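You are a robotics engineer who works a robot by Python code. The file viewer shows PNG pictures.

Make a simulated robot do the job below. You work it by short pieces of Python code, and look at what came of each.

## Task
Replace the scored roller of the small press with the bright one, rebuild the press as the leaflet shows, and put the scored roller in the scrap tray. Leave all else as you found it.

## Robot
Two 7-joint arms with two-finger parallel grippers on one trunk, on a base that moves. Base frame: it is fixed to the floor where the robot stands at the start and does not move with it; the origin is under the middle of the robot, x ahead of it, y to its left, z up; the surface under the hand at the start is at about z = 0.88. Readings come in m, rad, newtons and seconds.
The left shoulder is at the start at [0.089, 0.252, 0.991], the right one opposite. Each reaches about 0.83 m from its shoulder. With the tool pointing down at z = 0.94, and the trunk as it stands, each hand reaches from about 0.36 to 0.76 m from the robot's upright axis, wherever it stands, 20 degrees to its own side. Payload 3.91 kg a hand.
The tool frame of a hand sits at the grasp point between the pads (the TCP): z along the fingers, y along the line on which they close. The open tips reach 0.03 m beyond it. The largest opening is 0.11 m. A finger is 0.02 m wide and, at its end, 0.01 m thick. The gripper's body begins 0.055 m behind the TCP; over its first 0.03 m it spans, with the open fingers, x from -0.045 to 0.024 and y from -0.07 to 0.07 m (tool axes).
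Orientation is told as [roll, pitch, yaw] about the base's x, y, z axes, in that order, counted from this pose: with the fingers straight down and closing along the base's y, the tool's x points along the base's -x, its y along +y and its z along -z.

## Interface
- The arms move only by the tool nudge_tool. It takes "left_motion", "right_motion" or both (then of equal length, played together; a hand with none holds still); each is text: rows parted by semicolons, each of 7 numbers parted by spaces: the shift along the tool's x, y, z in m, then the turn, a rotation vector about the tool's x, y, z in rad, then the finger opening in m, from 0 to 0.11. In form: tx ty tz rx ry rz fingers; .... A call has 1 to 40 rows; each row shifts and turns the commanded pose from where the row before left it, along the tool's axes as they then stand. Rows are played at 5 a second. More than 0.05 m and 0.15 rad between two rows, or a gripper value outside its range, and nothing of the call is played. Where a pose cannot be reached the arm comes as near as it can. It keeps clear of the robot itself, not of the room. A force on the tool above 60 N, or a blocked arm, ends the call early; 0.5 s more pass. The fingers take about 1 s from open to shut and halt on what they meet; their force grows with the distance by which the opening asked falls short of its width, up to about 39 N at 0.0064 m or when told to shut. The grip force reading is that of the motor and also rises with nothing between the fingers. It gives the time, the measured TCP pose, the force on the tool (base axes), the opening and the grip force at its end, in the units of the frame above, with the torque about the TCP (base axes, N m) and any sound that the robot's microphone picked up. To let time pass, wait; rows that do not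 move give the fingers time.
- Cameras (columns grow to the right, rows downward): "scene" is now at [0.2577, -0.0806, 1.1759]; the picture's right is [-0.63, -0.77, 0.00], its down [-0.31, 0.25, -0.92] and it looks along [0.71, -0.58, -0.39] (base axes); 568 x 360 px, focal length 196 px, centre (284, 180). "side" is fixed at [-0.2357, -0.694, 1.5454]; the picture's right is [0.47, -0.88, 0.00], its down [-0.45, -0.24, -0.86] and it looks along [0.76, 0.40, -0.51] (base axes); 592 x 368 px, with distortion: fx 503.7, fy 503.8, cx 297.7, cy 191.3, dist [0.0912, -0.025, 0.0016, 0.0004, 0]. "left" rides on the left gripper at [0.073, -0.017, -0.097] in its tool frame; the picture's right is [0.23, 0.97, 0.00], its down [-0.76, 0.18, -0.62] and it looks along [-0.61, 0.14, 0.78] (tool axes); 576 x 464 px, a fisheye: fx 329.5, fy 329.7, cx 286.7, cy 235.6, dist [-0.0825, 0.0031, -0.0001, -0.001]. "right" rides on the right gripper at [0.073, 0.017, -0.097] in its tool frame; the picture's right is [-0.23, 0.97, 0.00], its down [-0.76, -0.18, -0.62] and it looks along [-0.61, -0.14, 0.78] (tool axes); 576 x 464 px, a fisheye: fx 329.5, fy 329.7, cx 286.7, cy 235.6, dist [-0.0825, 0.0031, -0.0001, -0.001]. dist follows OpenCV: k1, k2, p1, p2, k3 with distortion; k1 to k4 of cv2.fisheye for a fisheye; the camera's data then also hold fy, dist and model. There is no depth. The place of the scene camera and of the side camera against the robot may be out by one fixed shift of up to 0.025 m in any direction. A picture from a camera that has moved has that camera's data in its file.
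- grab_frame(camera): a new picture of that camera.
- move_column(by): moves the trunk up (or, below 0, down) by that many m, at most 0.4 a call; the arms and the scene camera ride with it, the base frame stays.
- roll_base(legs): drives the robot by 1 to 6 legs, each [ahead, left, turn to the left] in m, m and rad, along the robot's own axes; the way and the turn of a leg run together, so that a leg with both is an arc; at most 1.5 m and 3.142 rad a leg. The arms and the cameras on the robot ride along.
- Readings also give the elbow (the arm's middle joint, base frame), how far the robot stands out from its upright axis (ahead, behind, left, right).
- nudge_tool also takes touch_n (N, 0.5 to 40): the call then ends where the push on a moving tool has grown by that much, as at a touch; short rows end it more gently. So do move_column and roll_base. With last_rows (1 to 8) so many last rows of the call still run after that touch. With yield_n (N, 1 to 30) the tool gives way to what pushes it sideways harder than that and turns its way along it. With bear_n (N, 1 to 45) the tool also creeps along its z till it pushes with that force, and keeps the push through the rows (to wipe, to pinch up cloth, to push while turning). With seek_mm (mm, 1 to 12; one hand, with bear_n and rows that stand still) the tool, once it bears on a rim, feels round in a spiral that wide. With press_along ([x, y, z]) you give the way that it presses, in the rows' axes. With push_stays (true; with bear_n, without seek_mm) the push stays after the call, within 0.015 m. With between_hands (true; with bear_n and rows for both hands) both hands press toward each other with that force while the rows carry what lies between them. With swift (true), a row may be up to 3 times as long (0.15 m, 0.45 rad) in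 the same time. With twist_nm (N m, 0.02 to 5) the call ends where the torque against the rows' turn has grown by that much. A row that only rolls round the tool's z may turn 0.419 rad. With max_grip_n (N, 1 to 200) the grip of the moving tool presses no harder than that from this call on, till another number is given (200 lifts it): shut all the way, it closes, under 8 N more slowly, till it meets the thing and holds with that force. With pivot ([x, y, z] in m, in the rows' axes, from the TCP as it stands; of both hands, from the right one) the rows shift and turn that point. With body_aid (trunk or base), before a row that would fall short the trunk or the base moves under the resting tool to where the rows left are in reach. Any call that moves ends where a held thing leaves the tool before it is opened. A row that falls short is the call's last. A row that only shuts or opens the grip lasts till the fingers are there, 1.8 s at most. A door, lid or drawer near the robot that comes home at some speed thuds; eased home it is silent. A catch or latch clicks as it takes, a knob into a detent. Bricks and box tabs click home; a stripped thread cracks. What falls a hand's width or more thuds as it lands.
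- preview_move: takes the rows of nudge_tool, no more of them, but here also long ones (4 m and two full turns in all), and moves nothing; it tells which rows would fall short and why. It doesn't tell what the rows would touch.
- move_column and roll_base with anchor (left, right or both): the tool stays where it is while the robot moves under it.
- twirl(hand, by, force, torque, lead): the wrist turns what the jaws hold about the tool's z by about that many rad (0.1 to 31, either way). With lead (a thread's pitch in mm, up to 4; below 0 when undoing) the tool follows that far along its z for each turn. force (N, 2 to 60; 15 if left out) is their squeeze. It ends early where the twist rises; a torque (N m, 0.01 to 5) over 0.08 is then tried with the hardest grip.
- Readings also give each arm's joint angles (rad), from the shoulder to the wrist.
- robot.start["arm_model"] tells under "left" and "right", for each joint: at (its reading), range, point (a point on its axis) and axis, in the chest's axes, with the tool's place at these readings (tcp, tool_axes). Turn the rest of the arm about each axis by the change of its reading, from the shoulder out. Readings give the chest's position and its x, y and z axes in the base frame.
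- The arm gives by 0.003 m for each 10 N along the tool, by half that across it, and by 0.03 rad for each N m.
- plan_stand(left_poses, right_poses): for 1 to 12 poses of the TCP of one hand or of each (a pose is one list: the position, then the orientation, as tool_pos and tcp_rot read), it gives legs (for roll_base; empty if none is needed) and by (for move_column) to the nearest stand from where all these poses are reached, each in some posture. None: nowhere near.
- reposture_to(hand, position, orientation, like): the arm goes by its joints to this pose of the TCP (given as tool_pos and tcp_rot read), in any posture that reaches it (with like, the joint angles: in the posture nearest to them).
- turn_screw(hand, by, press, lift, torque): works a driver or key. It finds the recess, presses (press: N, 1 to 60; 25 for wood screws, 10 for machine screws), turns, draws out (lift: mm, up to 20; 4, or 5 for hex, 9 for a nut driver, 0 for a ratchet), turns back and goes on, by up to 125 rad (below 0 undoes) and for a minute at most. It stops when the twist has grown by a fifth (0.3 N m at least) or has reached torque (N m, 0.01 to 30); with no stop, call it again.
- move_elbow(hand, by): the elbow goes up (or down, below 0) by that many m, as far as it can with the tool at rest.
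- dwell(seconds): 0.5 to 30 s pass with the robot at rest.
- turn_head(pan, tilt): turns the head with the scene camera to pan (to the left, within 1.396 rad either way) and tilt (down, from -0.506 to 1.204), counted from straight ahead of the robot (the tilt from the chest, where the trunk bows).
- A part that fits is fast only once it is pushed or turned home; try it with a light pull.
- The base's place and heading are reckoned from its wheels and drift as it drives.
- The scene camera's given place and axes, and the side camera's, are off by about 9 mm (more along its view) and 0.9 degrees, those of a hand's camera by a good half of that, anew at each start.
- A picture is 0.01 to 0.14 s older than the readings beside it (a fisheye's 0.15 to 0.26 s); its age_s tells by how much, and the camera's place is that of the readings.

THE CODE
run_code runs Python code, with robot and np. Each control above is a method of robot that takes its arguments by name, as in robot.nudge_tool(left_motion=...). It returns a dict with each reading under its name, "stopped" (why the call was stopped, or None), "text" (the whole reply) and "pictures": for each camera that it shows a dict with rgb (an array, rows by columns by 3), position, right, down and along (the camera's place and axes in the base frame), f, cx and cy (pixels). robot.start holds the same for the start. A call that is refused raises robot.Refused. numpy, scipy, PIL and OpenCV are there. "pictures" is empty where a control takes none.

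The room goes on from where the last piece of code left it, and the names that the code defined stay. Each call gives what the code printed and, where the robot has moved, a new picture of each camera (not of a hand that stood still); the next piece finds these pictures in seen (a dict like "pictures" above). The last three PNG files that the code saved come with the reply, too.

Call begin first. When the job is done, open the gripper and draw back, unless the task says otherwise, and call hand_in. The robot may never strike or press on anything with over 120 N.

Request:
begin()

```text
The code runs in /workdir/runs/start0.
clock: 0.0
left_tool_pos: [0.4297, -0.0442, 1.078]
left_tcp_rot: [0.0, 0.0, 0.002]
left_ft_force: [-0.7, 0.3, 0.2]
left_torque: [-0.04, 0.01, -0.01]
left_gripper_width: 0.1099
left_grip_force: 0.1
left_joint angles: [2.588, 0.012, -1.169, 1.398, 1.916, -2.011, 1.543]
left_elbow: [0.3952, 0.2326, 1.1259]
right_tool_pos: [0.2935, -0.4523, 1.0675]
right_tcp_rot: [-0.001, 0.0, 0.0]
right_ft_force: [0.4, -0.1, 0.1]
right_torque: [0.02, 0.02, 0.02]
right_gripper_width: 0.1102
right_grip_force: 0.0
right_joint angles: [1.187, 2.356, -0.183, 2.023, 2.379, -1.676, 0.195]
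right_elbow: [-0.007, -0.4909, 1.2022]
trunk travel left (down, up): [-0.25, 0.264]
robot x, y, heading: [-0.0013, -0.0017, 0.002]
stands out: [0.486, 0.321, 0.317, 0.565]
chest position: [0.0729, 0.0009, 1.0027]
chest axes: [[0.8068, 0.0, -0.5908], [0.0, 1.0, 0.0], [0.5908, 0.0, 0.8068]]
head pan, tilt: [-0.686, 0.405]
at 0 s; pictures: scene, right, left, side
```

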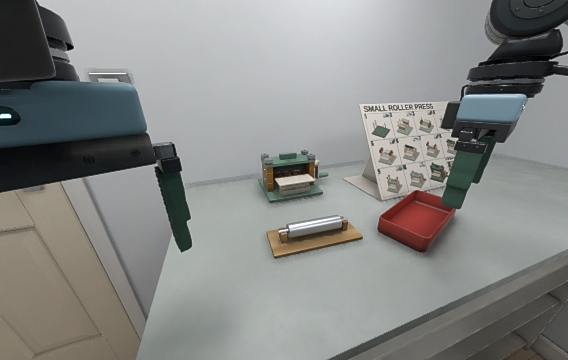

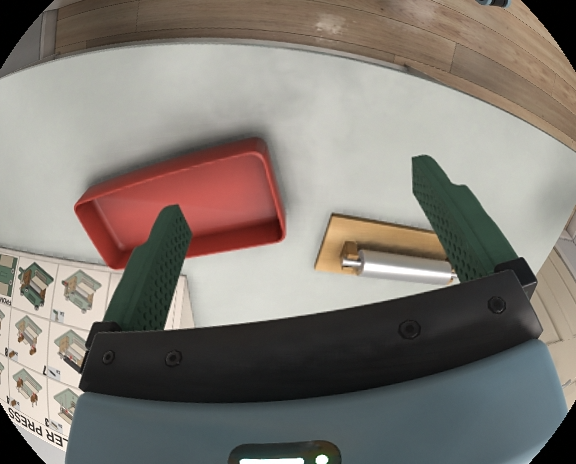

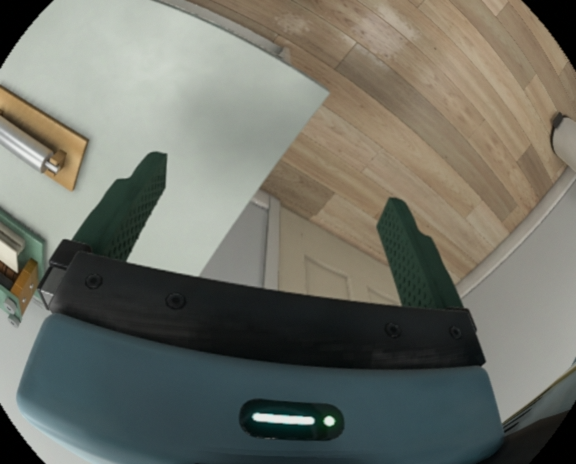

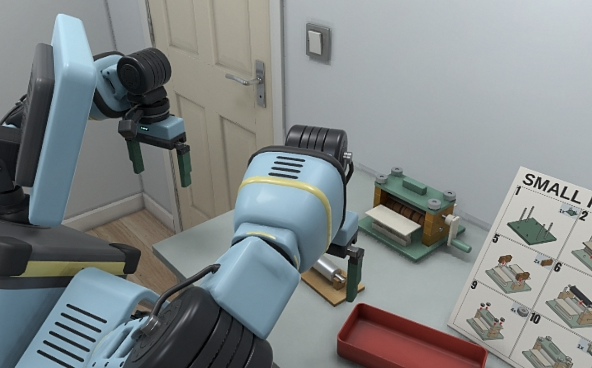

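```python
import numpy as np, cv2, json
from PIL import Image
S=robot.start
print(S.keys())
for k,v in S['pictures'].items():
    print(k,{a:(b if a!='rgb' else b.shape) for a,b in v.items()})
print(S['arm_model'])
def up(rgb,box=None,s=3,name='a.png'):
    im=Image.fromarray(np.asarray(rgb).astype(np.uint8))
    if box: im=im.crop(box)
    im=im.resize((int(im.width*s),int(im.height*s)),Image.BICUBIC); im.save(name)
up(S['pictures']['scene']['rgb'],(240,90,480,270),5,'a.png')
up(S['pictures']['side']['rgb'],(290,140,592,368),4,'b.png')
```

```text
dict_keys(['stopped', 'text', 'clock', 'left_tool_pos', 'left_tcp_rot', 'left_ft_force', 'left_torque', 'left_gripper_width', 'left_grip_force', 'left_joint angles', 'left_elbow', 'right_tool_pos', 'right_tcp_rot', 'right_ft_force', 'right_torque', 'right_gripper_width', 'right_grip_force', 'right_joint angles', 'right_elbow', 'trunk travel left (down, up)', 'robot x, y, heading', 'stands out', 'chest position', 'chest axes', 'head pan, tilt', 'pictures', 'arm_model'])
scene {'position': array([ 0.2577, -0.0806,  1.1759]), 'right': array([-0.6329, -0.7742,  0.    ]), 'down': array([-0.3051,  0.2494, -0.9191]), 'along': array([ 0.7116, -0.5817, -0.3941]), 'f': 195.8, 'cx': 284.0, 'cy': 180.0, 'age_s': 0.077, 'rgb': (360, 568, 3)}
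right {'position': array([ 0.2204, -0.4358,  1.164 ]), 'right': array([ 2.273e-01,  9.738e-01, -3.000e-04]), 'down': array([ 0.7629, -0.1779,  0.6216]), 'along': array([ 0.6052, -0.1414, -0.7834]), 'f': 329.5, 'cx': 286.7, 'cy': 235.6, 'fy': 329.7, 'dist': array([-0.0825,  0.0031, -0.0001, -0.001 ]), 'model': 'fisheye', 'age_s': 0.213, 'rgb': (464, 576, 3)}
left {'position': array([ 0.3575, -0.0607,  1.1734]), 'right': array([-2.297e-01,  9.733e-01,  3.000e-04]), 'down': array([0.7619, 0.1797, 0.6224]), 'along': array([ 0.6057,  0.1432, -0.7828]), 'f': 329.5, 'cx': 286.7, 'cy': 235.6, 'fy': 329.7, 'dist': array([-0.0825,  0.0031, -0.0001, -0.001 ]), 'model': 'fisheye', 'age_s': 0.175, 'rgb': (464, 576, 3)}
side {'position': array([-0.2357, -0.694 ,  1.5454]), 'right': array([ 0.4682, -0.8836,  0.    ]), 'down': array([-0.4464, -0.2365, -0.863 ]), 'along': array([ 0.7626,  0.4041, -0.5052]), 'f': 503.7, 'cx': 297.7, 'cy': 191.3, 'fy': 503.8, 'dist': array([ 0.0912, -0.025 ,  0.0016,  0.0004,  0.    ]), 'model': 'radial', 'age_s': 0.075, 'rgb': (368, 592, 3)}
{'left': {'at': [2.5878, 0.01292, -1.16989, 1.39731, 1.91637, -2.0101, 1.54305], 'range': [[-1.15192, 2.96706], [-0.40143, 2.56563], [-2.56563, 2.56563], [0.03491, 2.51327], [-2.86234, 2.86234], [-2.00713, 2.00713], [-3.00197, 3.00197]], 'point': [[0.02, 0.182, 0.0], [0.02, 0.252, 0.0], [0.0725, 0.2533, 0.0849], [0.1852, 0.2287, 0.2895], [0.1799, 0.1449, 0.3488], [0.1318, -0.0441, 0.4238], [0.1643, -0.0441, 0.3794]], 'axis': [[0.0, -1.0, 0.0], [-0.8505, 0.0, 0.5259], [-0.5259, -0.0129, -0.8505], [0.7858, -0.3902, -0.4799], [0.2299, 0.9046, -0.359], [-0.8065, -0.0294, -0.5906], [-0.5908, 0.0002, 0.8068]], 'slides': [False, False, False, False, False, False, False], 'tcp': [0.2441, -0.0441, 0.2705], 'tool_axes': [[-0.8068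, -0.0017, -0.5908], [-0.0012, 1.0, -0.0012], [0.5908, -0.0002, -0.8068]]}, 'right': {'at': [1.18717, 2.35654, -0.18291, 2.02301, 2.37958, -1.67604, 0.19565], 'range': [[-1.15192, 2.96706], [-0.40143, 2.56563], [-2.56563, 2.56563], [0.03491, 2.51327], [-2.86234, 2.86234], [-2.00713, 2.00713], [-3.00197, 3.00197]], 'point': [[0.02, -0.182, 0.0], [0.02, -0.252, 0.0], [-0.0455, -0.3226, 0.0264], [-0.1837, -0.4911, 0.114], [-0.1237, -0.4929, 0.1975], [0.0277, -0.4525, 0.3356], [0.0602, -0.4525, 0.2912]], 'axis': [[0.0, -1.0, 0.0], [-0.3743, 0.0, -0.9273], [-0.6559, -0.7069, 0.2647], [-0.5765, 0.6955, 0.4288], [0.7249, 0.1933, 0.6612], [0.1568, -0.9809, 0.1148], [0.5909, 0.0, -0.8068]], 'slides': [False, False, False, False, False, False, False], 'tcp': [0.14, -0.4525, 0.1823], 'tool_axes': [[-0.8068, 0.0001, -0.5909], [0.0001, 1.0, 0.0001], [0.5909, 0.0, -0.8068]]}}
at 0 s; pictures: a.png, b.png
```

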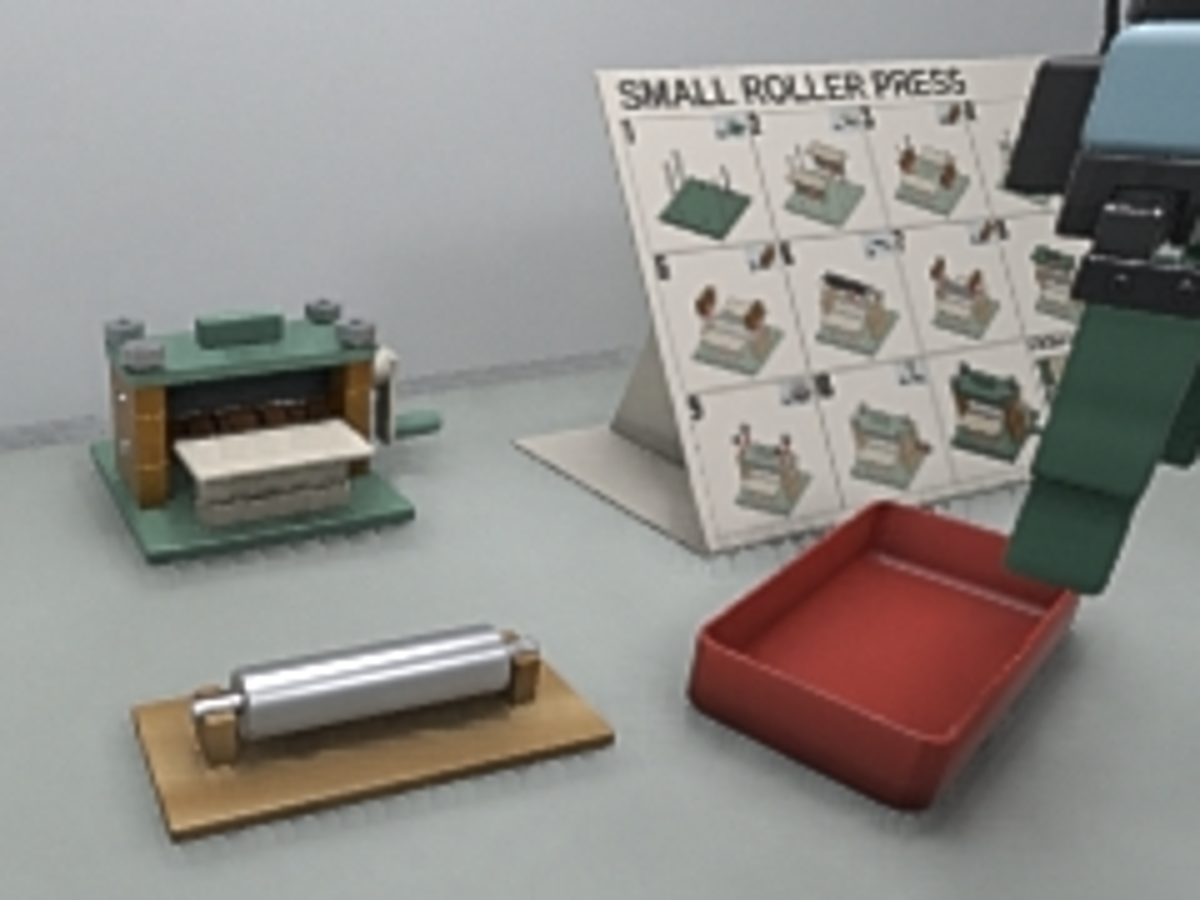

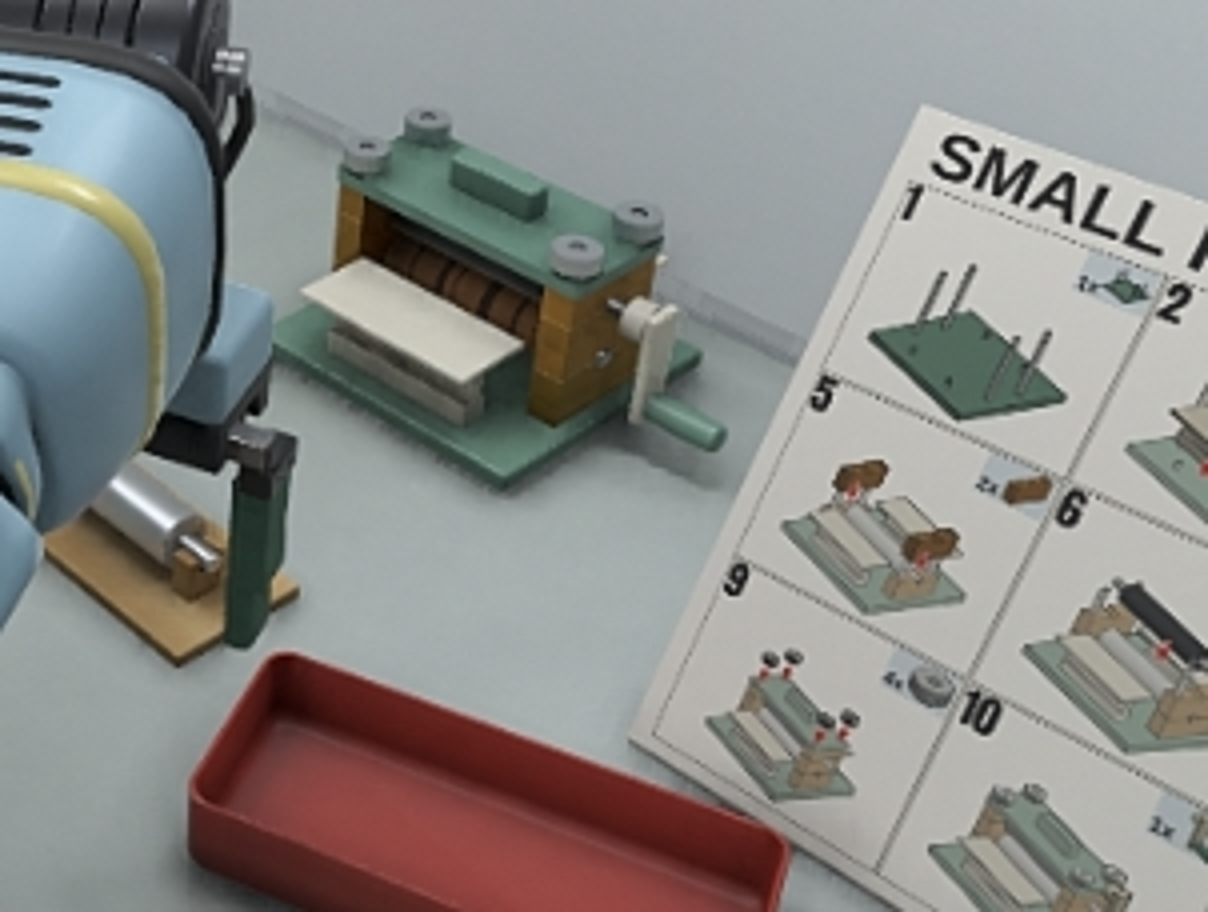

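```python
from scipy.spatial.transform import Rotation as Rot
np.set_printoptions(precision=4,suppress=True)
R0=np.diag([-1.,1,-1])
def rpy2R(rpy): return Rot.from_euler('xyz',rpy).as_matrix()@R0
def R2rpy(R): return Rot.from_matrix(R@R0.T).as_euler('xyz')
def camR(c): return np.stack([c['right'],c['down'],c['along']],1)
def ray(c,u,v):
    fx=c['f'];fy=c.get('fy',fx)
    K=np.array([[fx,0,c['cx']],[0,fy,c['cy']],[0,0,1.]])
    m=c.get('model')
    if m=='fisheye':
        x=(u-c['cx'])/fx;y=(v-c['cy'])/fy; td=np.hypot(x,y); k=c['dist']; t=td
        for _ in range(20):
            f=t*(1+k[0]*t**2+k[1]*t**4+k[2]*t**6+k[3]*t**8)-td
            df=1+3*k[0]*t**2+5*k[1]*t**4+7*k[2]*t**6+9*k[3]*t**8
            t-=f/df
        d=np.array([np.sin(t)*x/max(td,1e-9),np.sin(t)*y/max(td,1e-9),np.cos(t)])
    elif m=='radial':
        p=cv2.undistortPoints(np.array([[[u,v]]],float),K,np.array(c['dist'],float))[0,0]; d=np.array([p[0],p[1],1])
    else: d=np.array([(u-c['cx'])/fx,(v-c['cy'])/fy,1])
    d=camR(c)@d
    return np.array(c['position'],float),d/np.linalg.norm(d)
def proj(c,P):
    P=np.asarray(P,float); sh=P.shape[:-1]
    q=(P.reshape(-1,3)-c['position'])@camR(c)
    fx=c['f'];fy=c.get('fy',fx);m=c.get('model')
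    if m=='fisheye':
        r=np.hypot(q[:,0],q[:,1]);t=np.arctan2(r,q[:,2]);k=c['dist']
        td=t*(1+k[0]*t**2+k[1]*t**4+k[2]*t**6+k[3]*t**8)
        x=q[:,0]/np.maximum(r,1e-9)*td;y=q[:,1]/np.maximum(r,1e-9)*td
    else:
        x=q[:,0]/q[:,2];y=q[:,1]/q[:,2]
        if m=='radial':
            k1,k2,p1,p2,k3=c['dist'];r2=x*x+y*y;g=1+k1*r2+k2*r2**2+k3*r2**3
            x,y=x*g+2*p1*x*y+p2*(r2+2*x*x),y*g+p1*(r2+2*y*y)+2*p2*x*y
    return np.stack([x*fx+c['cx'],y*fy+c['cy']],-1).reshape(sh+(2,))
def onz(c,u,v,z):
    o,d=ray(c,u,v);return o+d*(z-o[2])/d[2]
def tri(obs):
    A=np.zeros((3,3));b=np.zeros(3);rs=[]
    for c,u,v in obs:
        o,d=ray(c,u,v);M=np.eye(3)-np.outer(d,d);A+=M;b+=M@o;rs.append((o,M))
    p=np.linalg.solve(A,b)
    return p,np.array([np.linalg.norm(M@(p-o)) for o,M in rs])
P=S['pictures'];sc=P['scene'];sd=P['side'];rc=P['right'];lc=P['left']
def sp(x,y):return (240+x/5,90+y/5)
def dp(x,y):return (290+x/4,140+y/4)
print('nut FL',tri([(sc,*sp(143,347)),(sd,*dp(366,150))]))
print('nut BL',tri([(sc,*sp(124,325)),(sd,*dp(428,119))]))
print('nut FR',tri([(sc,*sp(356,327)),(sd,*dp(577,247))]))
print('nut BR',tri([(sc,*sp(323,305)),(sd,*dp(638,212))]))
print('base FR',tri([(sc,*sp(413,512)),(sd,*dp(500,478))]))
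print('leaf TL',tri([(sc,*sp(597,70)),(sd,*dp(922,105))]))
print('leaf BL',tri([(sc,*sp(708,552)),(sd,*dp(630,742))]))
print('board FR',tri([(sc,*sp(613,735)),(sd,*dp(178,660)),(rc,332,213)]))
for n,(u,v) in dict(a=(332,213),b=(316,267)).items(): print(n,onz(rc,u,v,0.885))
for (u,v) in [(76,205),(113,268),(286,238),(264,139)]: print('tray',onz(rc,u,v,0.915))
for (u,v) in [(0,75),(200,41),(400,65),(570,145)]: print('edge',onz(rc,u,v,0.88))
for (u,v) in [(329,93),(160,0),(200,275)]: print('edge',onz(lc,u,v,0.88))
for (u,v) in [(190,183),(260,175),(350,163),(500,157),(560,168),(140,350),(568,255),(340,355)]: print('edge sc',onz(sc,u,v,0.88))
```

```text
nut FL (array([ 0.7195, -0.3983,  1.0043]), array([0.0014, 0.0014]))
nut BL (array([ 0.7686, -0.4175,  1.0043]), array([0.0024, 0.0024]))
nut FR (array([ 0.6699, -0.5279,  1.0046]), array([0.0021, 0.0021]))
nut BR (array([ 0.7183, -0.5467,  1.0056]), array([0.0018, 0.0018]))
base FR (array([ 0.605 , -0.5197,  0.9003]), array([0.0009, 0.0009]))
leaf TL (array([ 0.6087, -0.6668,  1.1519]), array([0.0018, 0.0018]))
leaf BL (array([ 0.465 , -0.62  ,  0.8936]), array([0.0022, 0.0022]))
board FR (array([ 0.4129, -0.4301,  0.8943]), array([0.0018, 0.0032, 0.004 ]))
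a [ 0.4175 -0.4337  0.885 ]
b [ 0.4897 -0.4633  0.885 ]
tray [ 0.3195 -0.694   0.915 ]
tray [ 0.4137 -0.6969  0.915 ]
tray [ 0.4155 -0.4821  0.915 ]
tray [ 0.3117 -0.476   0.915 ]
edge [ 0.111  -0.7761  0.88  ]
edge [ 0.2155 -0.5111  0.88  ]
edge [ 0.2746 -0.3453  0.88  ]
edge [ 0.3756 -0.0848  0.88  ]
edge [ 0.4153 -0.0076  0.88  ]
edge [ 0.3468 -0.1805  0.88  ]
edge [ 0.6746 -0.1023  0.88  ]
edge sc [ 0.9904 -0.2301  0.88  ]
edge sc [ 0.894  -0.4743  0.88  ]
edge sc [ 0.7517 -0.8943  0.88  ]
edge sc [ 0.3086 -1.5957  0.88  ]
edge sc [ 0.1159 -1.5596  0.88  ]
edge sc [ 0.4841 -0.0299  0.88  ]
edge sc [ 0.1295 -0.7187  0.88  ]
edge sc [ 0.3205 -0.2218  0.88  ]
at 0 s; pictures: none, as the robot has not moved
```

```python
yaw=-0.37
def pose(p,rpy): return list(map(float,p))+list(map(float,rpy))
ps=[pose([0.77,-0.42,0.95],[0,0,yaw]),pose([0.72,-0.55,1.1],[0,0,yaw]),pose([0.77,-0.42,1.1],[0,0,yaw]),pose([0.47,-0.35,0.92],[0,0,yaw]),pose([0.37,-0.59,0.93],[0,0,yaw])]
print(robot.plan_stand(right_poses=ps))
print(robot.plan_stand(left_poses=ps[:4]))
print(robot.plan_stand(left_poses=ps[:3],right_poses=ps))
r=robot.turn_head(pan=-0.6,tilt=1.0)
print(r['text'])
```

```text
{'stopped': None, 'text': 'legs: [[0.075, -0.075, 0.0], [0.0, 0.0, 0.524]]\nby: 0.2', 'legs': [[0.075, -0.075, 0.0], [0.0, 0.0, 0.524]], 'by': 0.2, 'pictures': {}}
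{'stopped': None, 'text': 'legs: [[0.075, -0.075, 0.0], [0.0, 0.0, -1.571]]\nby: 0.2', 'legs': [[0.075, -0.075, 0.0], [0.0, 0.0, -1.571]], 'by': 0.2, 'pictures': {}}
{'stopped': None, 'text': 'legs: None\nby: None', 'legs': None, 'by': None, 'pictures': {}}
clock: 1.2
left_tool_pos: [0.4297, -0.0442, 1.078]
left_tcp_rot: [0.0, 0.0, 0.002]
left_ft_force: [-0.6, 0.1, -0.1]
left_torque: [0.0, 0.01, -0.01]
left_gripper_width: 0.1099
left_grip_force: 0.0
left_joint angles: [2.588, 0.012, -1.169, 1.398, 1.916, -2.011, 1.543]
left_elbow: [0.3952, 0.2326, 1.1259]
right_tool_pos: [0.2935, -0.4523, 1.0675]
right_tcp_rot: [-0.001, 0.0, 0.0]
right_ft_force: [0.4, 0.8, -0.4]
right_torque: [-0.01, -0.01, 0.01]
right_gripper_width: 0.1102
right_grip_force: 0.0
right_joint angles: [1.187, 2.356, -0.183, 2.023, 2.379, -1.676, 0.195]
right_elbow: [-0.0074, -0.4928, 1.2079]
trunk travel left (down, up): [-0.25, 0.264]
robot x, y, heading: [-0.0013, -0.0017, 0.002]
stands out: [0.486, 0.321, 0.317, 0.565]
chest position: [0.073, 0.0009, 1.0027]
chest axes: [[0.8068, 0.0, -0.5908], [0.0, 1.0, 0.0], [0.5908, 0.0, 0.8068]]
head pan, tilt: [-0.642, 0.702]
cut short: leg 1
at 1 s; pictures: scene, side
```

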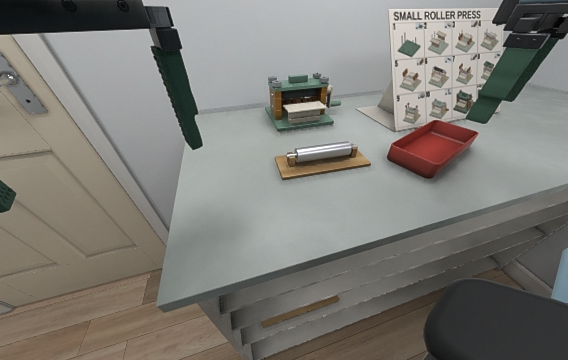

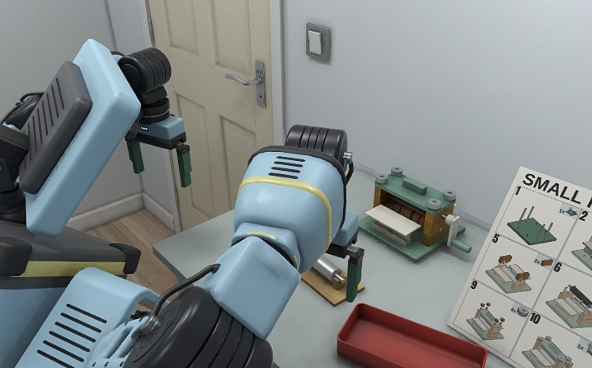

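```python
last=r
def brief(r,hands=('right',)):
    s=f"t={r['clock']} stop={r['stopped']}"
    for h in hands:
        s+=f"\n {h}: p={np.array(r[h+'_tool_pos'])} rpy={np.array(r[h+'_tcp_rot'])} F={r[h+'_ft_force']} T={r[h+'_torque']} w={r[h+'_gripper_width']} gf={r[h+'_grip_force']}"
    known=set(S.keys())
    extra=[l for l in r['text'].split('\n') if l.split(':')[0] not in known]
    if extra: s+='\n EXTRA: '+' | '.join(extra)
    print(s)
def cur(h): return np.array(last[h+'_tool_pos']),rpy2R(last[h+'_tcp_rot'])
W={'left':0.11,'right':0.11}
def mkrows(p0,Ra,wps,step=0.04,astep=0.13):
    rows=[];p=p0.copy();R=Ra.copy()
    for (p1,R1,w) in wps:
        p1=np.array(p1,float)
        rv=Rot.from_matrix(R.T@R1).as_rotvec()
        n=int(max(1,np.ceil(np.linalg.norm(p1-p)/step-1e-9),np.ceil(np.linalg.norm(rv)/astep-1e-9)))
        dp_=(p1-p)/n;dR=Rot.from_rotvec(rv/n).as_matrix()
        for i in range(n):
            rows.append(list(R.T@dp_)+list(rv/n)+[w]);R=R@dR
        p=p1;R=R1
    return rows
def txt(rows): return '; '.join(' '.join(f'{x:.6f}' for x in row) for row in rows)
def nudge(h,rows,**kw):
    global last
    r=robot.nudge_tool(**{h+'_motion':txt(rows)},**kw);last=r;W[h]=rows[-1][6];return r
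def goto(h,p=None,R=None,w=None,step=0.04,astep=0.13,show=True,hold=0,**kw):
    p0,Ra=cur(h)
    if p is None:p=p0
    if R is None:R=Ra
    if w is None:w=W[h]
    rows=mkrows(p0,Ra,[(p,R,w)],step,astep)+[[0,0,0,0,0,0,w]]*hold
    while rows:
        r=nudge(h,rows[:40],**kw);rows=rows[40:]
        if r['stopped']:break
    if show:brief(r,(h,))
    return r
def prev(h,wps):
    p0,Ra=cur(h)
    rows=mkrows(p0,Ra,[(p,R,W[h]) for p,R in wps],0.1,0.3)
    print(robot.preview_move(**{h+'_motion':txt(rows)})['text'])
r=last=robot.move_column(by=0.2);print(r['text'])
BL=np.array([0.465,-0.62,0.8936]);TL=np.array([0.6087,-0.6668,1.1519])
lu=(TL-BL);lu/=np.linalg.norm(lu); lr=np.cross(lu,[0,0,1.]);lr/=np.linalg.norm(lr); ln=np.cross(lr,lu);print(lu,lr,ln)
def onplane(c,u,v,p0,n):
    o,d=ray(c,u,v);return o+d*((p0-o)@n)/(d@n)
```

```text
clock: 4.3
left_tool_pos: [0.4311, -0.0445, 1.2749]
left_tcp_rot: [-0.001, 0.005, 0.005]
left_ft_force: [-0.4, -0.5, -0.2]
left_torque: [0.03, 0.01, 0.03]
left_gripper_width: 0.1099
left_grip_force: 0.1
left_joint angles: [2.314, -0.01, -1.213, 1.236, 1.855, -2.011, 1.384]
left_elbow: [0.3537, 0.2198, 1.3268]
right_tool_pos: [0.2942, -0.451, 1.2657]
right_tcp_rot: [-0.001, 0.0, 0.0]
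right_ft_force: [0.2, -0.4, -0.6]
right_torque: [0.05, 0.03, 0.01]
right_gripper_width: 0.1102
right_grip_force: 0.0
right_joint angles: [0.733, 2.124, 0.082, 1.934, 2.248, -1.801, 0.36]
right_elbow: [0.0115, -0.5361, 1.368]
trunk travel left (down, up): [-0.45, 0.064]
robot x, y, heading: [-0.0012, -0.0017, 0.002]
stands out: [0.477, 0.28, 0.314, 0.611]
chest position: [0.0294, -0.0005, 1.1996]
chest axes: [[0.9362, 0.0001, -0.3514], [-0.0001, 1.0, 0.0], [0.3514, 0.0, 0.9362]]
head pan, tilt: [-0.642, 0.702]
[ 0.4802 -0.1564  0.8631] [-0.3097 -0.9508  0.    ] [-0.8207  0.2673  0.505 ]
at 4 s; pictures: scene, right, left, side
```

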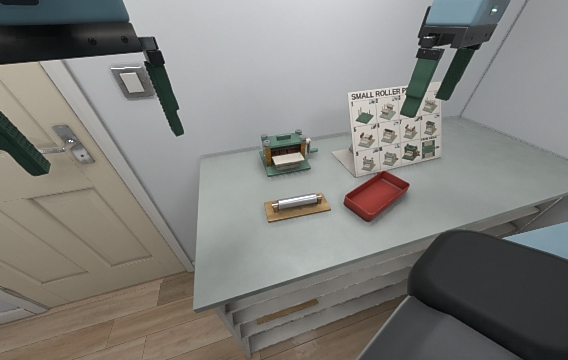

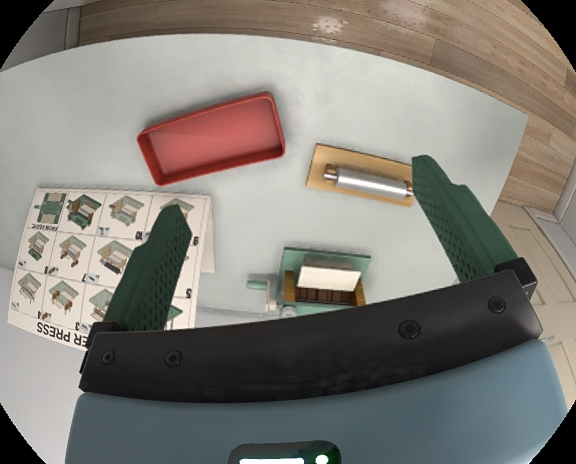

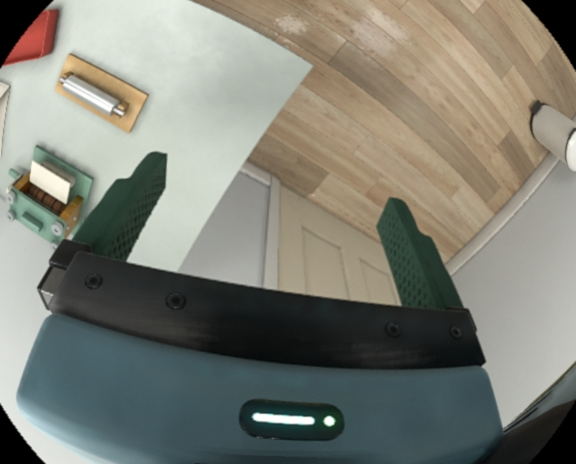

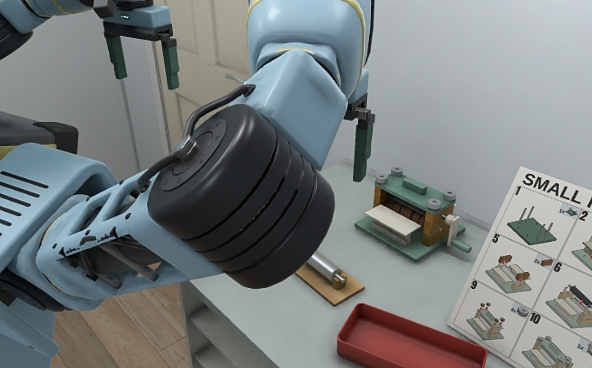

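```python
rc2=seen['right'];sc2=seen['scene']
for (u,v) in [(37,188),(8,322),(212,195)]:
    p=onplane(rc2,u,v,BL,ln);print(p,(p-BL)@lr,(p-BL)@lu)
print('tray',[tri([(rc,*a),(rc2,*b)]) for a,b in [((76,205),(138,136)),((264,139),(271,94)),((286,238),(284,156))]])
print('board',[tri([(rc,*a),(rc2,*b)]) for a,b in [((332,213),(317,143)),((316,267),(306,186))]])
def lookpose(h,target,campos,pitch,yawv):
    R=rpy2R([0,pitch,yawv]);off=np.array([0.073,0.017 if h=='right' else -0.017,-0.097])
    return np.array(campos)-R@off,R
C=BL+lr*0.18+lu*0.15
p,R=lookpose('right',C,C+ln*0.22,-0.6,-0.315+0.1);print(p)
prev('right',[(p+[-0.03,0,0.06],R),(p,R)])
```

```text
[ 0.3355 -1.0187  0.8942] 0.4192117022448253 0.0006994900012518065
[ 0.477  -1.0676  1.15  ] 0.421903624948579 0.2970997279104094
[ 0.4685 -0.6224  0.9005] 0.0012550372630081984 0.008030158774620825
tray [(array([ 0.3254, -0.7065,  0.9026]), array([0.0011, 0.0011])), (array([ 0.3406, -0.4893,  0.8354]), array([0.0006, 0.0006])), (array([ 0.4317, -0.4876,  0.894 ]), array([0.0016, 0.0016]))]
board [(array([ 0.4343, -0.434 ,  0.8613]), array([0.0005, 0.0005])), (array([ 0.5101, -0.467 ,  0.8638]), array([0.0017, 0.0017]))]
[ 0.4095 -0.797   1.0953]
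every row is in reach
at 4 s; pictures: scene, side
```

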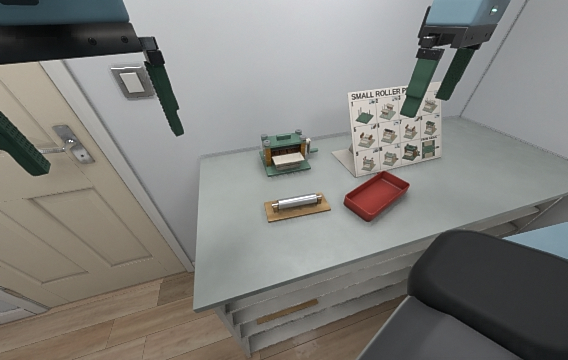

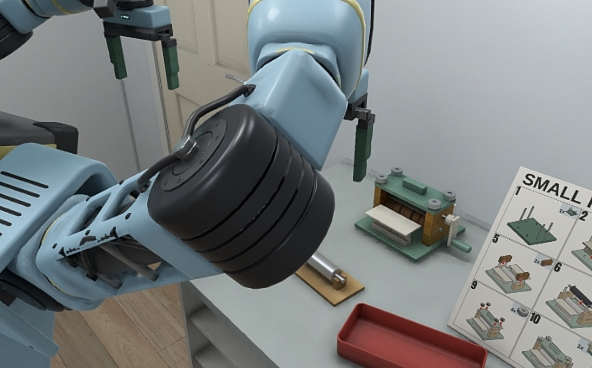

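```python
def grab(cam):
    r=robot.grab_frame(camera=cam);return r['pictures'][cam]
def rect(c,o,ex,ey,wm,hm,res,name=None):
    xs=np.arange(0,wm,res);ys=np.arange(0,hm,res)
    G=np.array(o)[None,None]+xs[None,:,None]*np.array(ex)+ys[:,None,None]*np.array(ey)
    uv=proj(c,G).astype(np.float32)
    im=cv2.remap(np.asarray(c['rgb']).astype(np.uint8),uv[...,0],uv[...,1],cv2.INTER_CUBIC)
    if name:Image.fromarray(im).save(name)
    return im
def grabn(cam,n=4):
    cs=[grab(cam) for i in range(n)];c=dict(cs[-1]);c['rgb']=np.mean([x['rgb'].astype(float) for x in cs],0).round().astype(np.uint8);return c
C=BL+lr*0.21+lu*0.15
p,R=lookpose('right',C,C+ln*0.23,-0.6,-0.315+0.1)
goto('right',p+[-0.03,0,0.06],R);goto('right',p,R,hold=2)
c=grabn('right');rect(c,TL-lr*0.01+lu*0.01,lr,-lu,0.44,0.32,0.00035,'a.png');
```

```text
t=7.3 stop=None
 right: p=[ 0.3635 -0.8227  1.1597] rpy=[-0.001 -0.598 -0.213] F=[-0.4, 0.1, -0.1] T=[-0.05, 0.05, 0.02] w=0.1102 gf=0.1
 EXTRA: right joints allow a turn about the tool's z of: [3.491, -2.443]
t=9.3 stop=None
 right: p=[ 0.3902 -0.8242  1.1025] rpy=[ 0.001 -0.6   -0.213] F=[0.7, -0.1, 0.6] T=[0.02, -0.02, 0.01] w=0.1102 gf=0.0
 EXTRA: left_mean force: [-0.06, -0.03, 0.18] | right_mean force: [0.15, 0.1, -0.22] | right joints allow a turn about the tool's z of: [3.491, -2.443]
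at 9 s; pictures: scene, right, side, a.png
```

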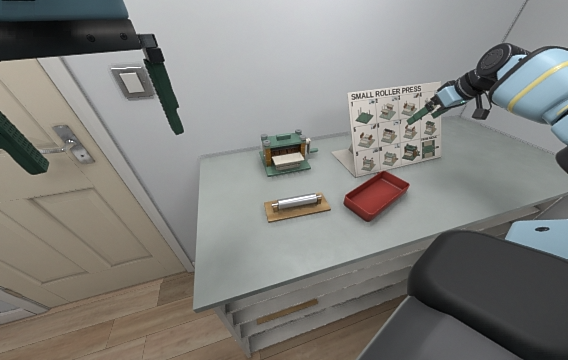

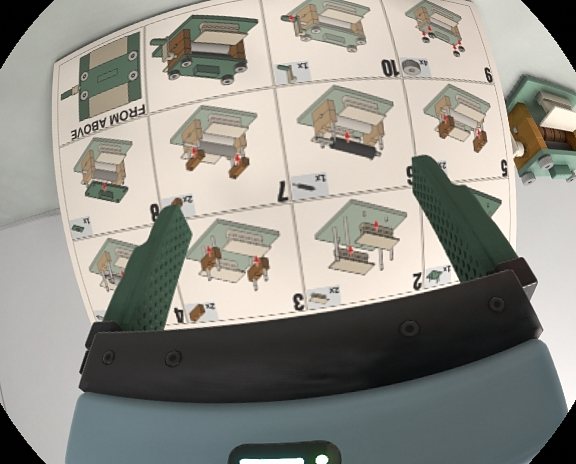

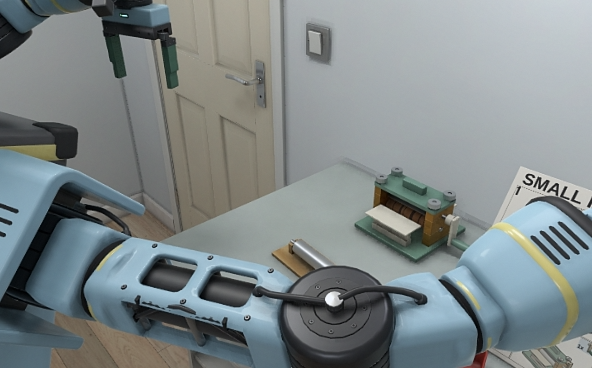

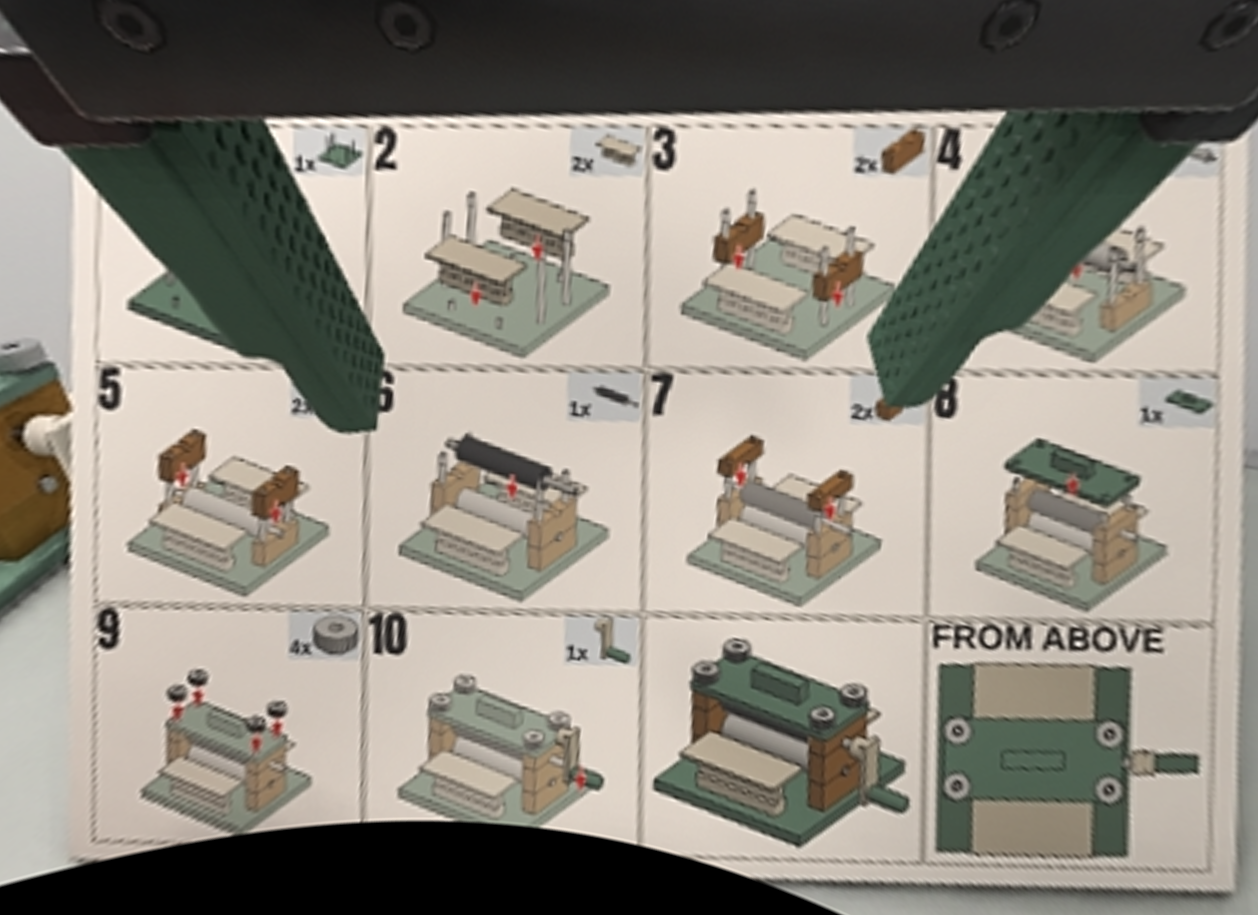

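```python
cl=[c]
def leafview(x,y,d=0.19):
    C=BL+lr*x+lu*y
    p,R=lookpose('right',C,C+ln*d,-0.6,-0.315+0.1)
    tips=[p+R@np.array([a,b,0.03]) for a in(-.01,.01) for b in (-.065,.065)]
    print('clear',min((t-BL)@ln for t in tips))
    goto('right',p,R,hold=2,show=False)
    c=grabn('right');cl.append(c);return c
c=leafview(0.31,0.20);rect(c,BL+lr*0.2+lu*0.28,lr,-lu,0.22,0.19,0.0002,'a.png')
c=leafview(0.12,0.20);rect(c,BL+lr*0.0+lu*0.28,lr,-lu,0.22,0.19,0.0002,'b.png')
c=leafview(0.21,0.09);rect(c,BL+lr*0.1+lu*0.19,lr,-lu,0.24,0.19,0.0002,'c.png')
brief(last)
```

```text
clear 0.03326189771633988
clear 0.03326189771633991
clear 0.033261897716339875
t=14.2 stop=None
 right: p=[ 0.3945 -0.8245  1.0256] rpy=[ 0.004 -0.599 -0.215] F=[-0.3, 0.2, -0.3] T=[-0.03, 0.04, 0.04] w=0.1102 gf=0.0
 EXTRA: left_mean force: [-0.72, 0.15, 0.28] | right_mean force: [-0.46, -0.35, -0.16] | right joints allow a turn about the tool's z of: [3.665, -2.443]
at 14 s; pictures: scene, right, side, a.png, b.png, c.png
```

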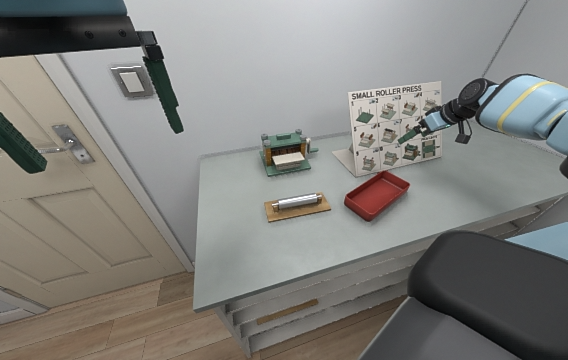

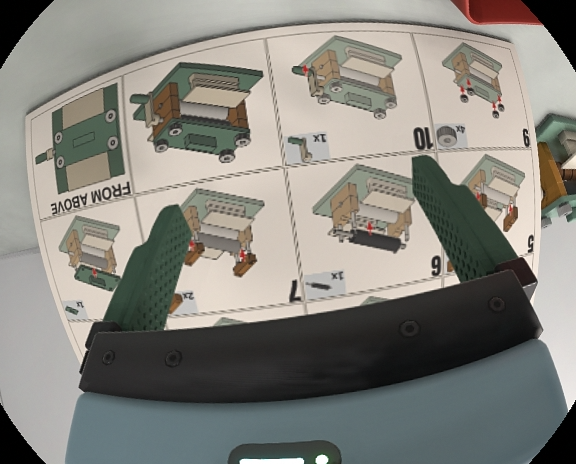

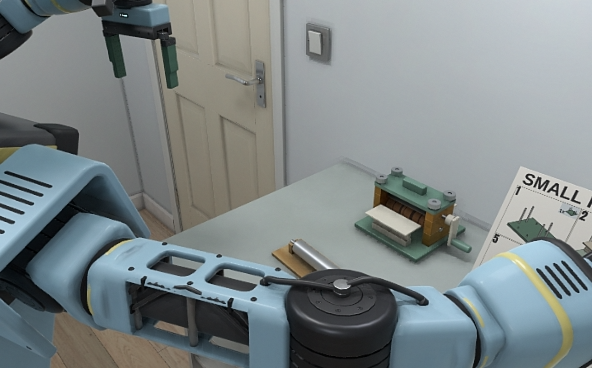

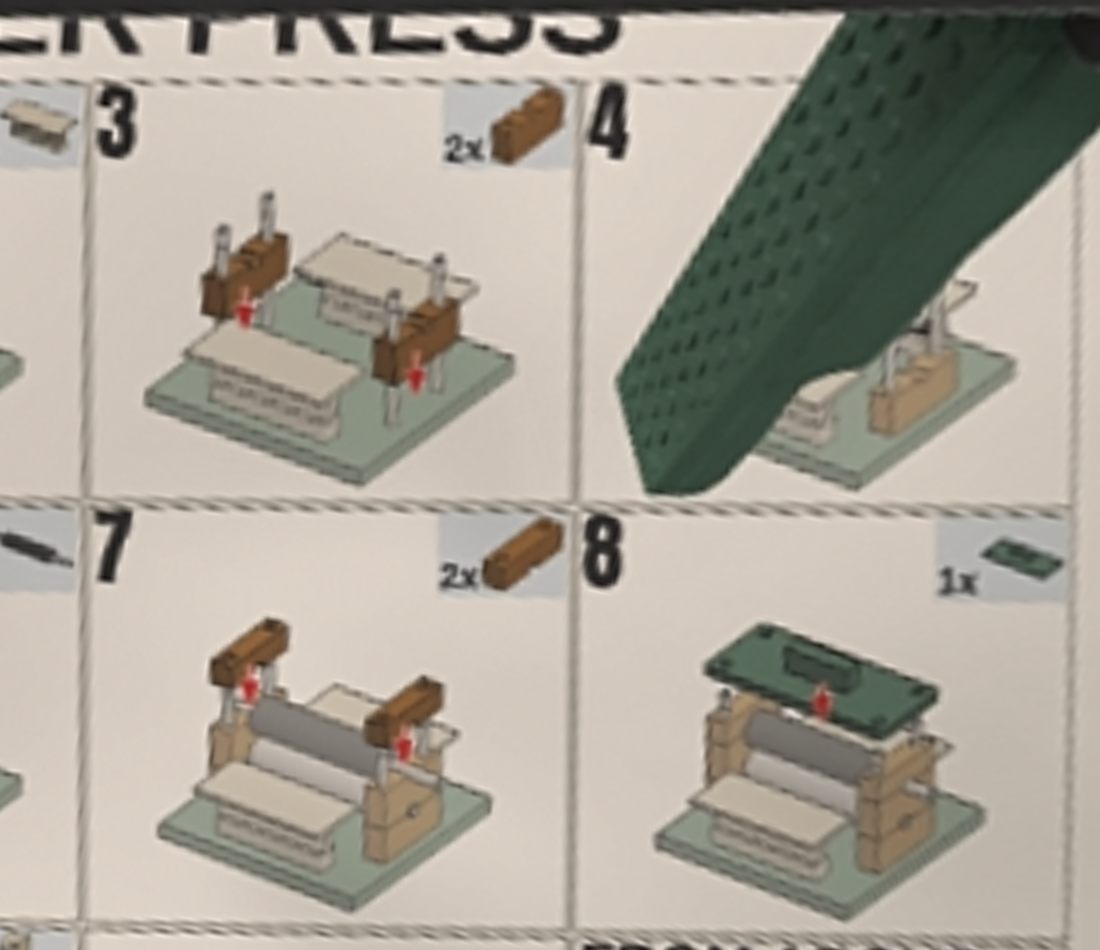

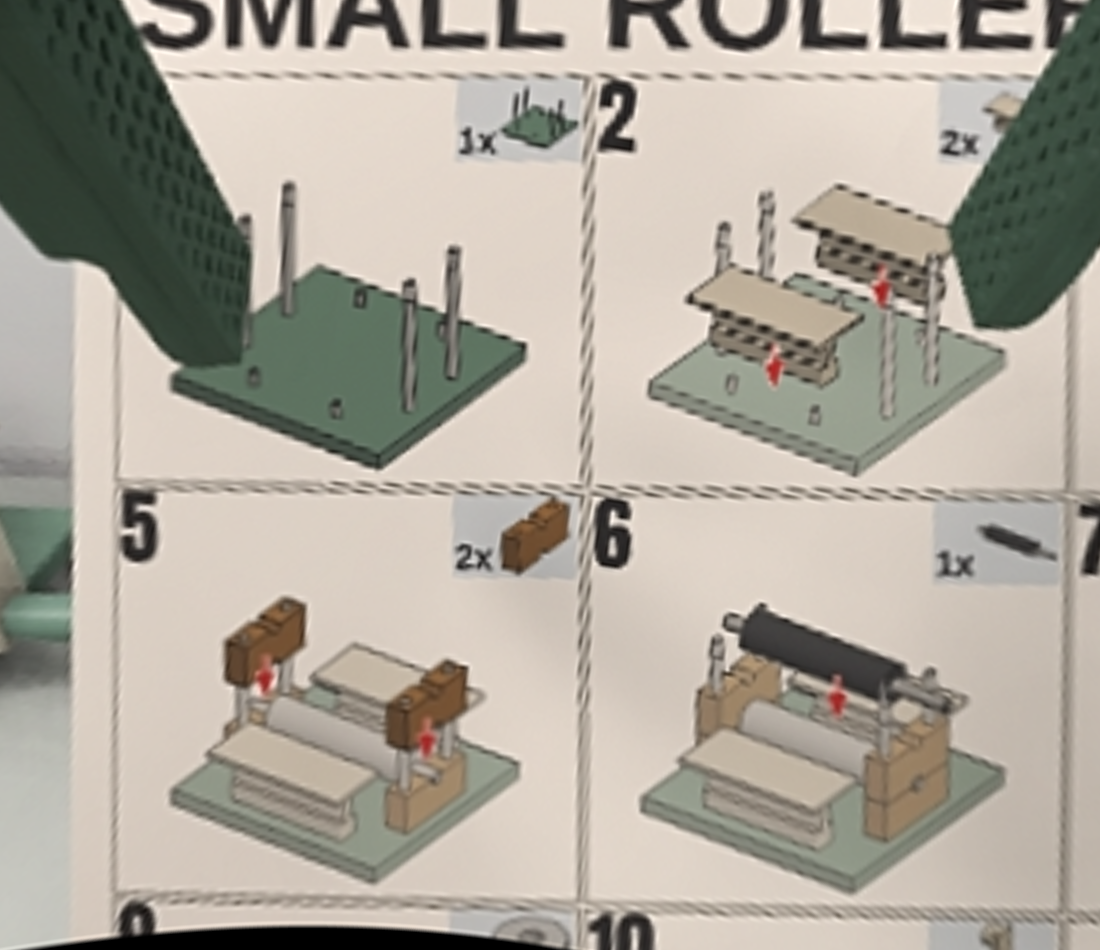

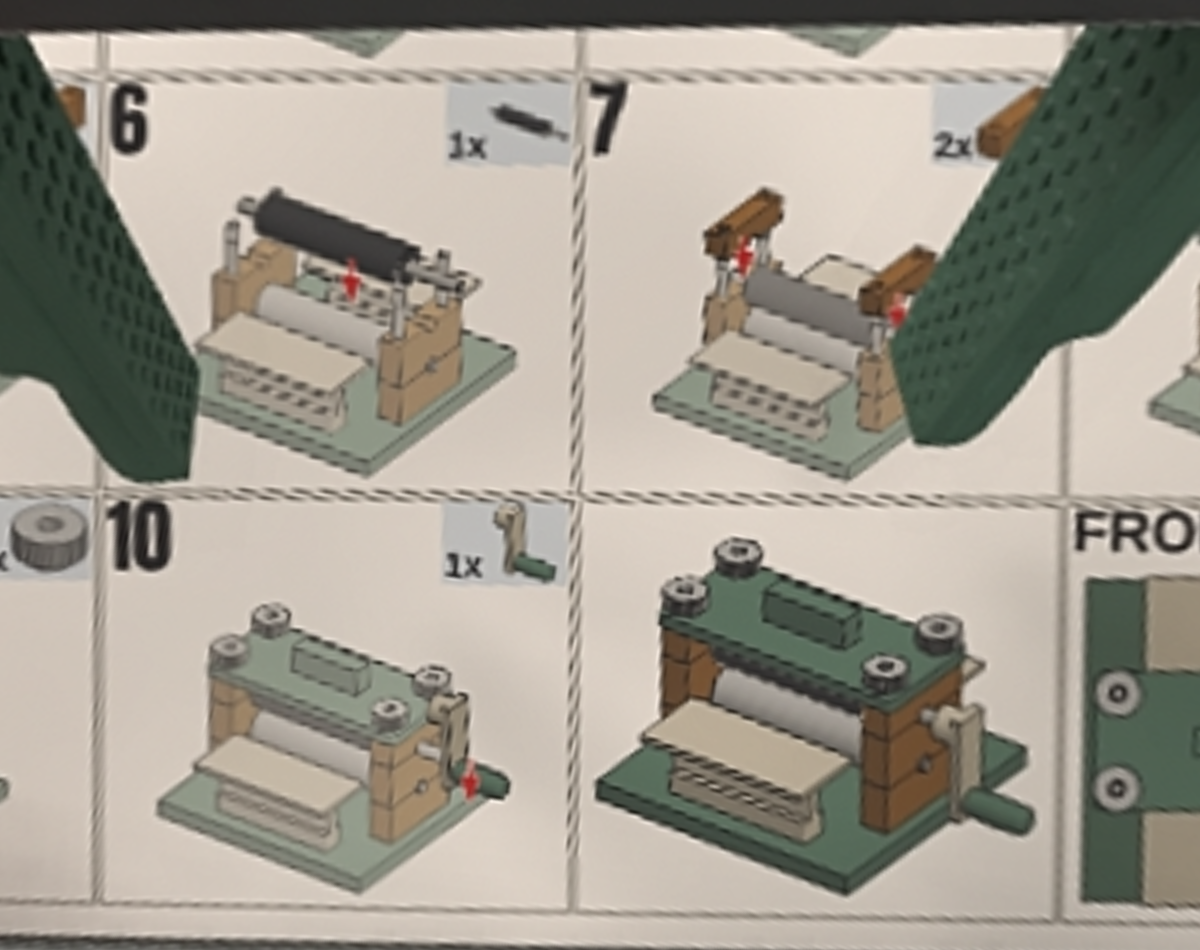

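```python
p,R=cur('right')
goto('right',p+[-0.04,0.01,0.12],show=False)
goto('right',[0.38,-0.5,1.2],rpy2R([0,0,-0.37]))
prev('left',[([0.33,0.2,1.15],rpy2R([0,0.0,0])),([0.33,0.25,1.1],rpy2R([0,0.6,0]))])
goto('left',[0.33,0.2,1.15],rpy2R([0,0.0,0]),show=False)
goto('left',[0.33,0.25,1.1],rpy2R([0,0.5,0]),hold=1)
print(last['text'])
```

```text
t=17.9 stop=None
 right: p=[ 0.3798 -0.4972  1.1992] rpy=[-0.002 -0.006 -0.368] F=[-0.4, -0.3, -0.7] T=[0.0, -0.03, -0.03] w=0.1102 gf=0.0
 EXTRA: right joints allow a turn about the tool's z of: [2.618, -3.665]
every row is in reach
t=21.6 stop=None
 left: p=[0.331  0.2494 1.1002] rpy=[ 0.     0.502 -0.006] F=[0.1, -0.6, 0.4] T=[0.01, -0.02, 0.04] w=0.1099 gf=0.0
 EXTRA: left joints allow a turn about the tool's z of: [4.189, -1.92]
clock: 21.6
left_tool_pos: [0.331, 0.2494, 1.1002]
left_tcp_rot: [0.0, 0.502, -0.006]
left_ft_force: [0.1, -0.6, 0.4]
left_torque: [0.01, -0.02, 0.04]
left_gripper_width: 0.1099
left_grip_force: 0.0
left_joint angles: [2.108, 0.962, -1.559, 2.054, 2.204, -1.878, 1.189]
left_elbow: [0.2587, 0.5094, 1.2349]
right_tool_pos: [0.3807, -0.4969, 1.1997]
right_tcp_rot: [-0.002, -0.006, -0.368]
right_ft_force: [-0.2, -0.3, -0.1]
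right_torque: [0.02, 0.01, 0.04]
right_gripper_width: 0.1102
right_grip_force: 0.0
right_joint angles: [0.374, 2.306, -0.073, 1.751, 2.29, -1.412, 0.454]
right_elbow: [0.0718, -0.4986, 1.418]
left joints allow a turn about the tool's z of: [4.189, -1.92]
trunk travel left (down, up): [-0.45, 0.064]
robot x, y, heading: [-0.0013, -0.0017, 0.002]
stands out: [0.482, 0.28, 0.573, 0.576]
chest position: [0.0271, -0.0007, 1.2012]
chest axes: [[0.9377, 0.0, -0.3474], [0.0, 1.0, 0.0002], [0.3474, -0.0002, 0.9377]]
head pan, tilt: [-0.642, 0.702]
at 22 s; pictures: scene, right, left, side
```

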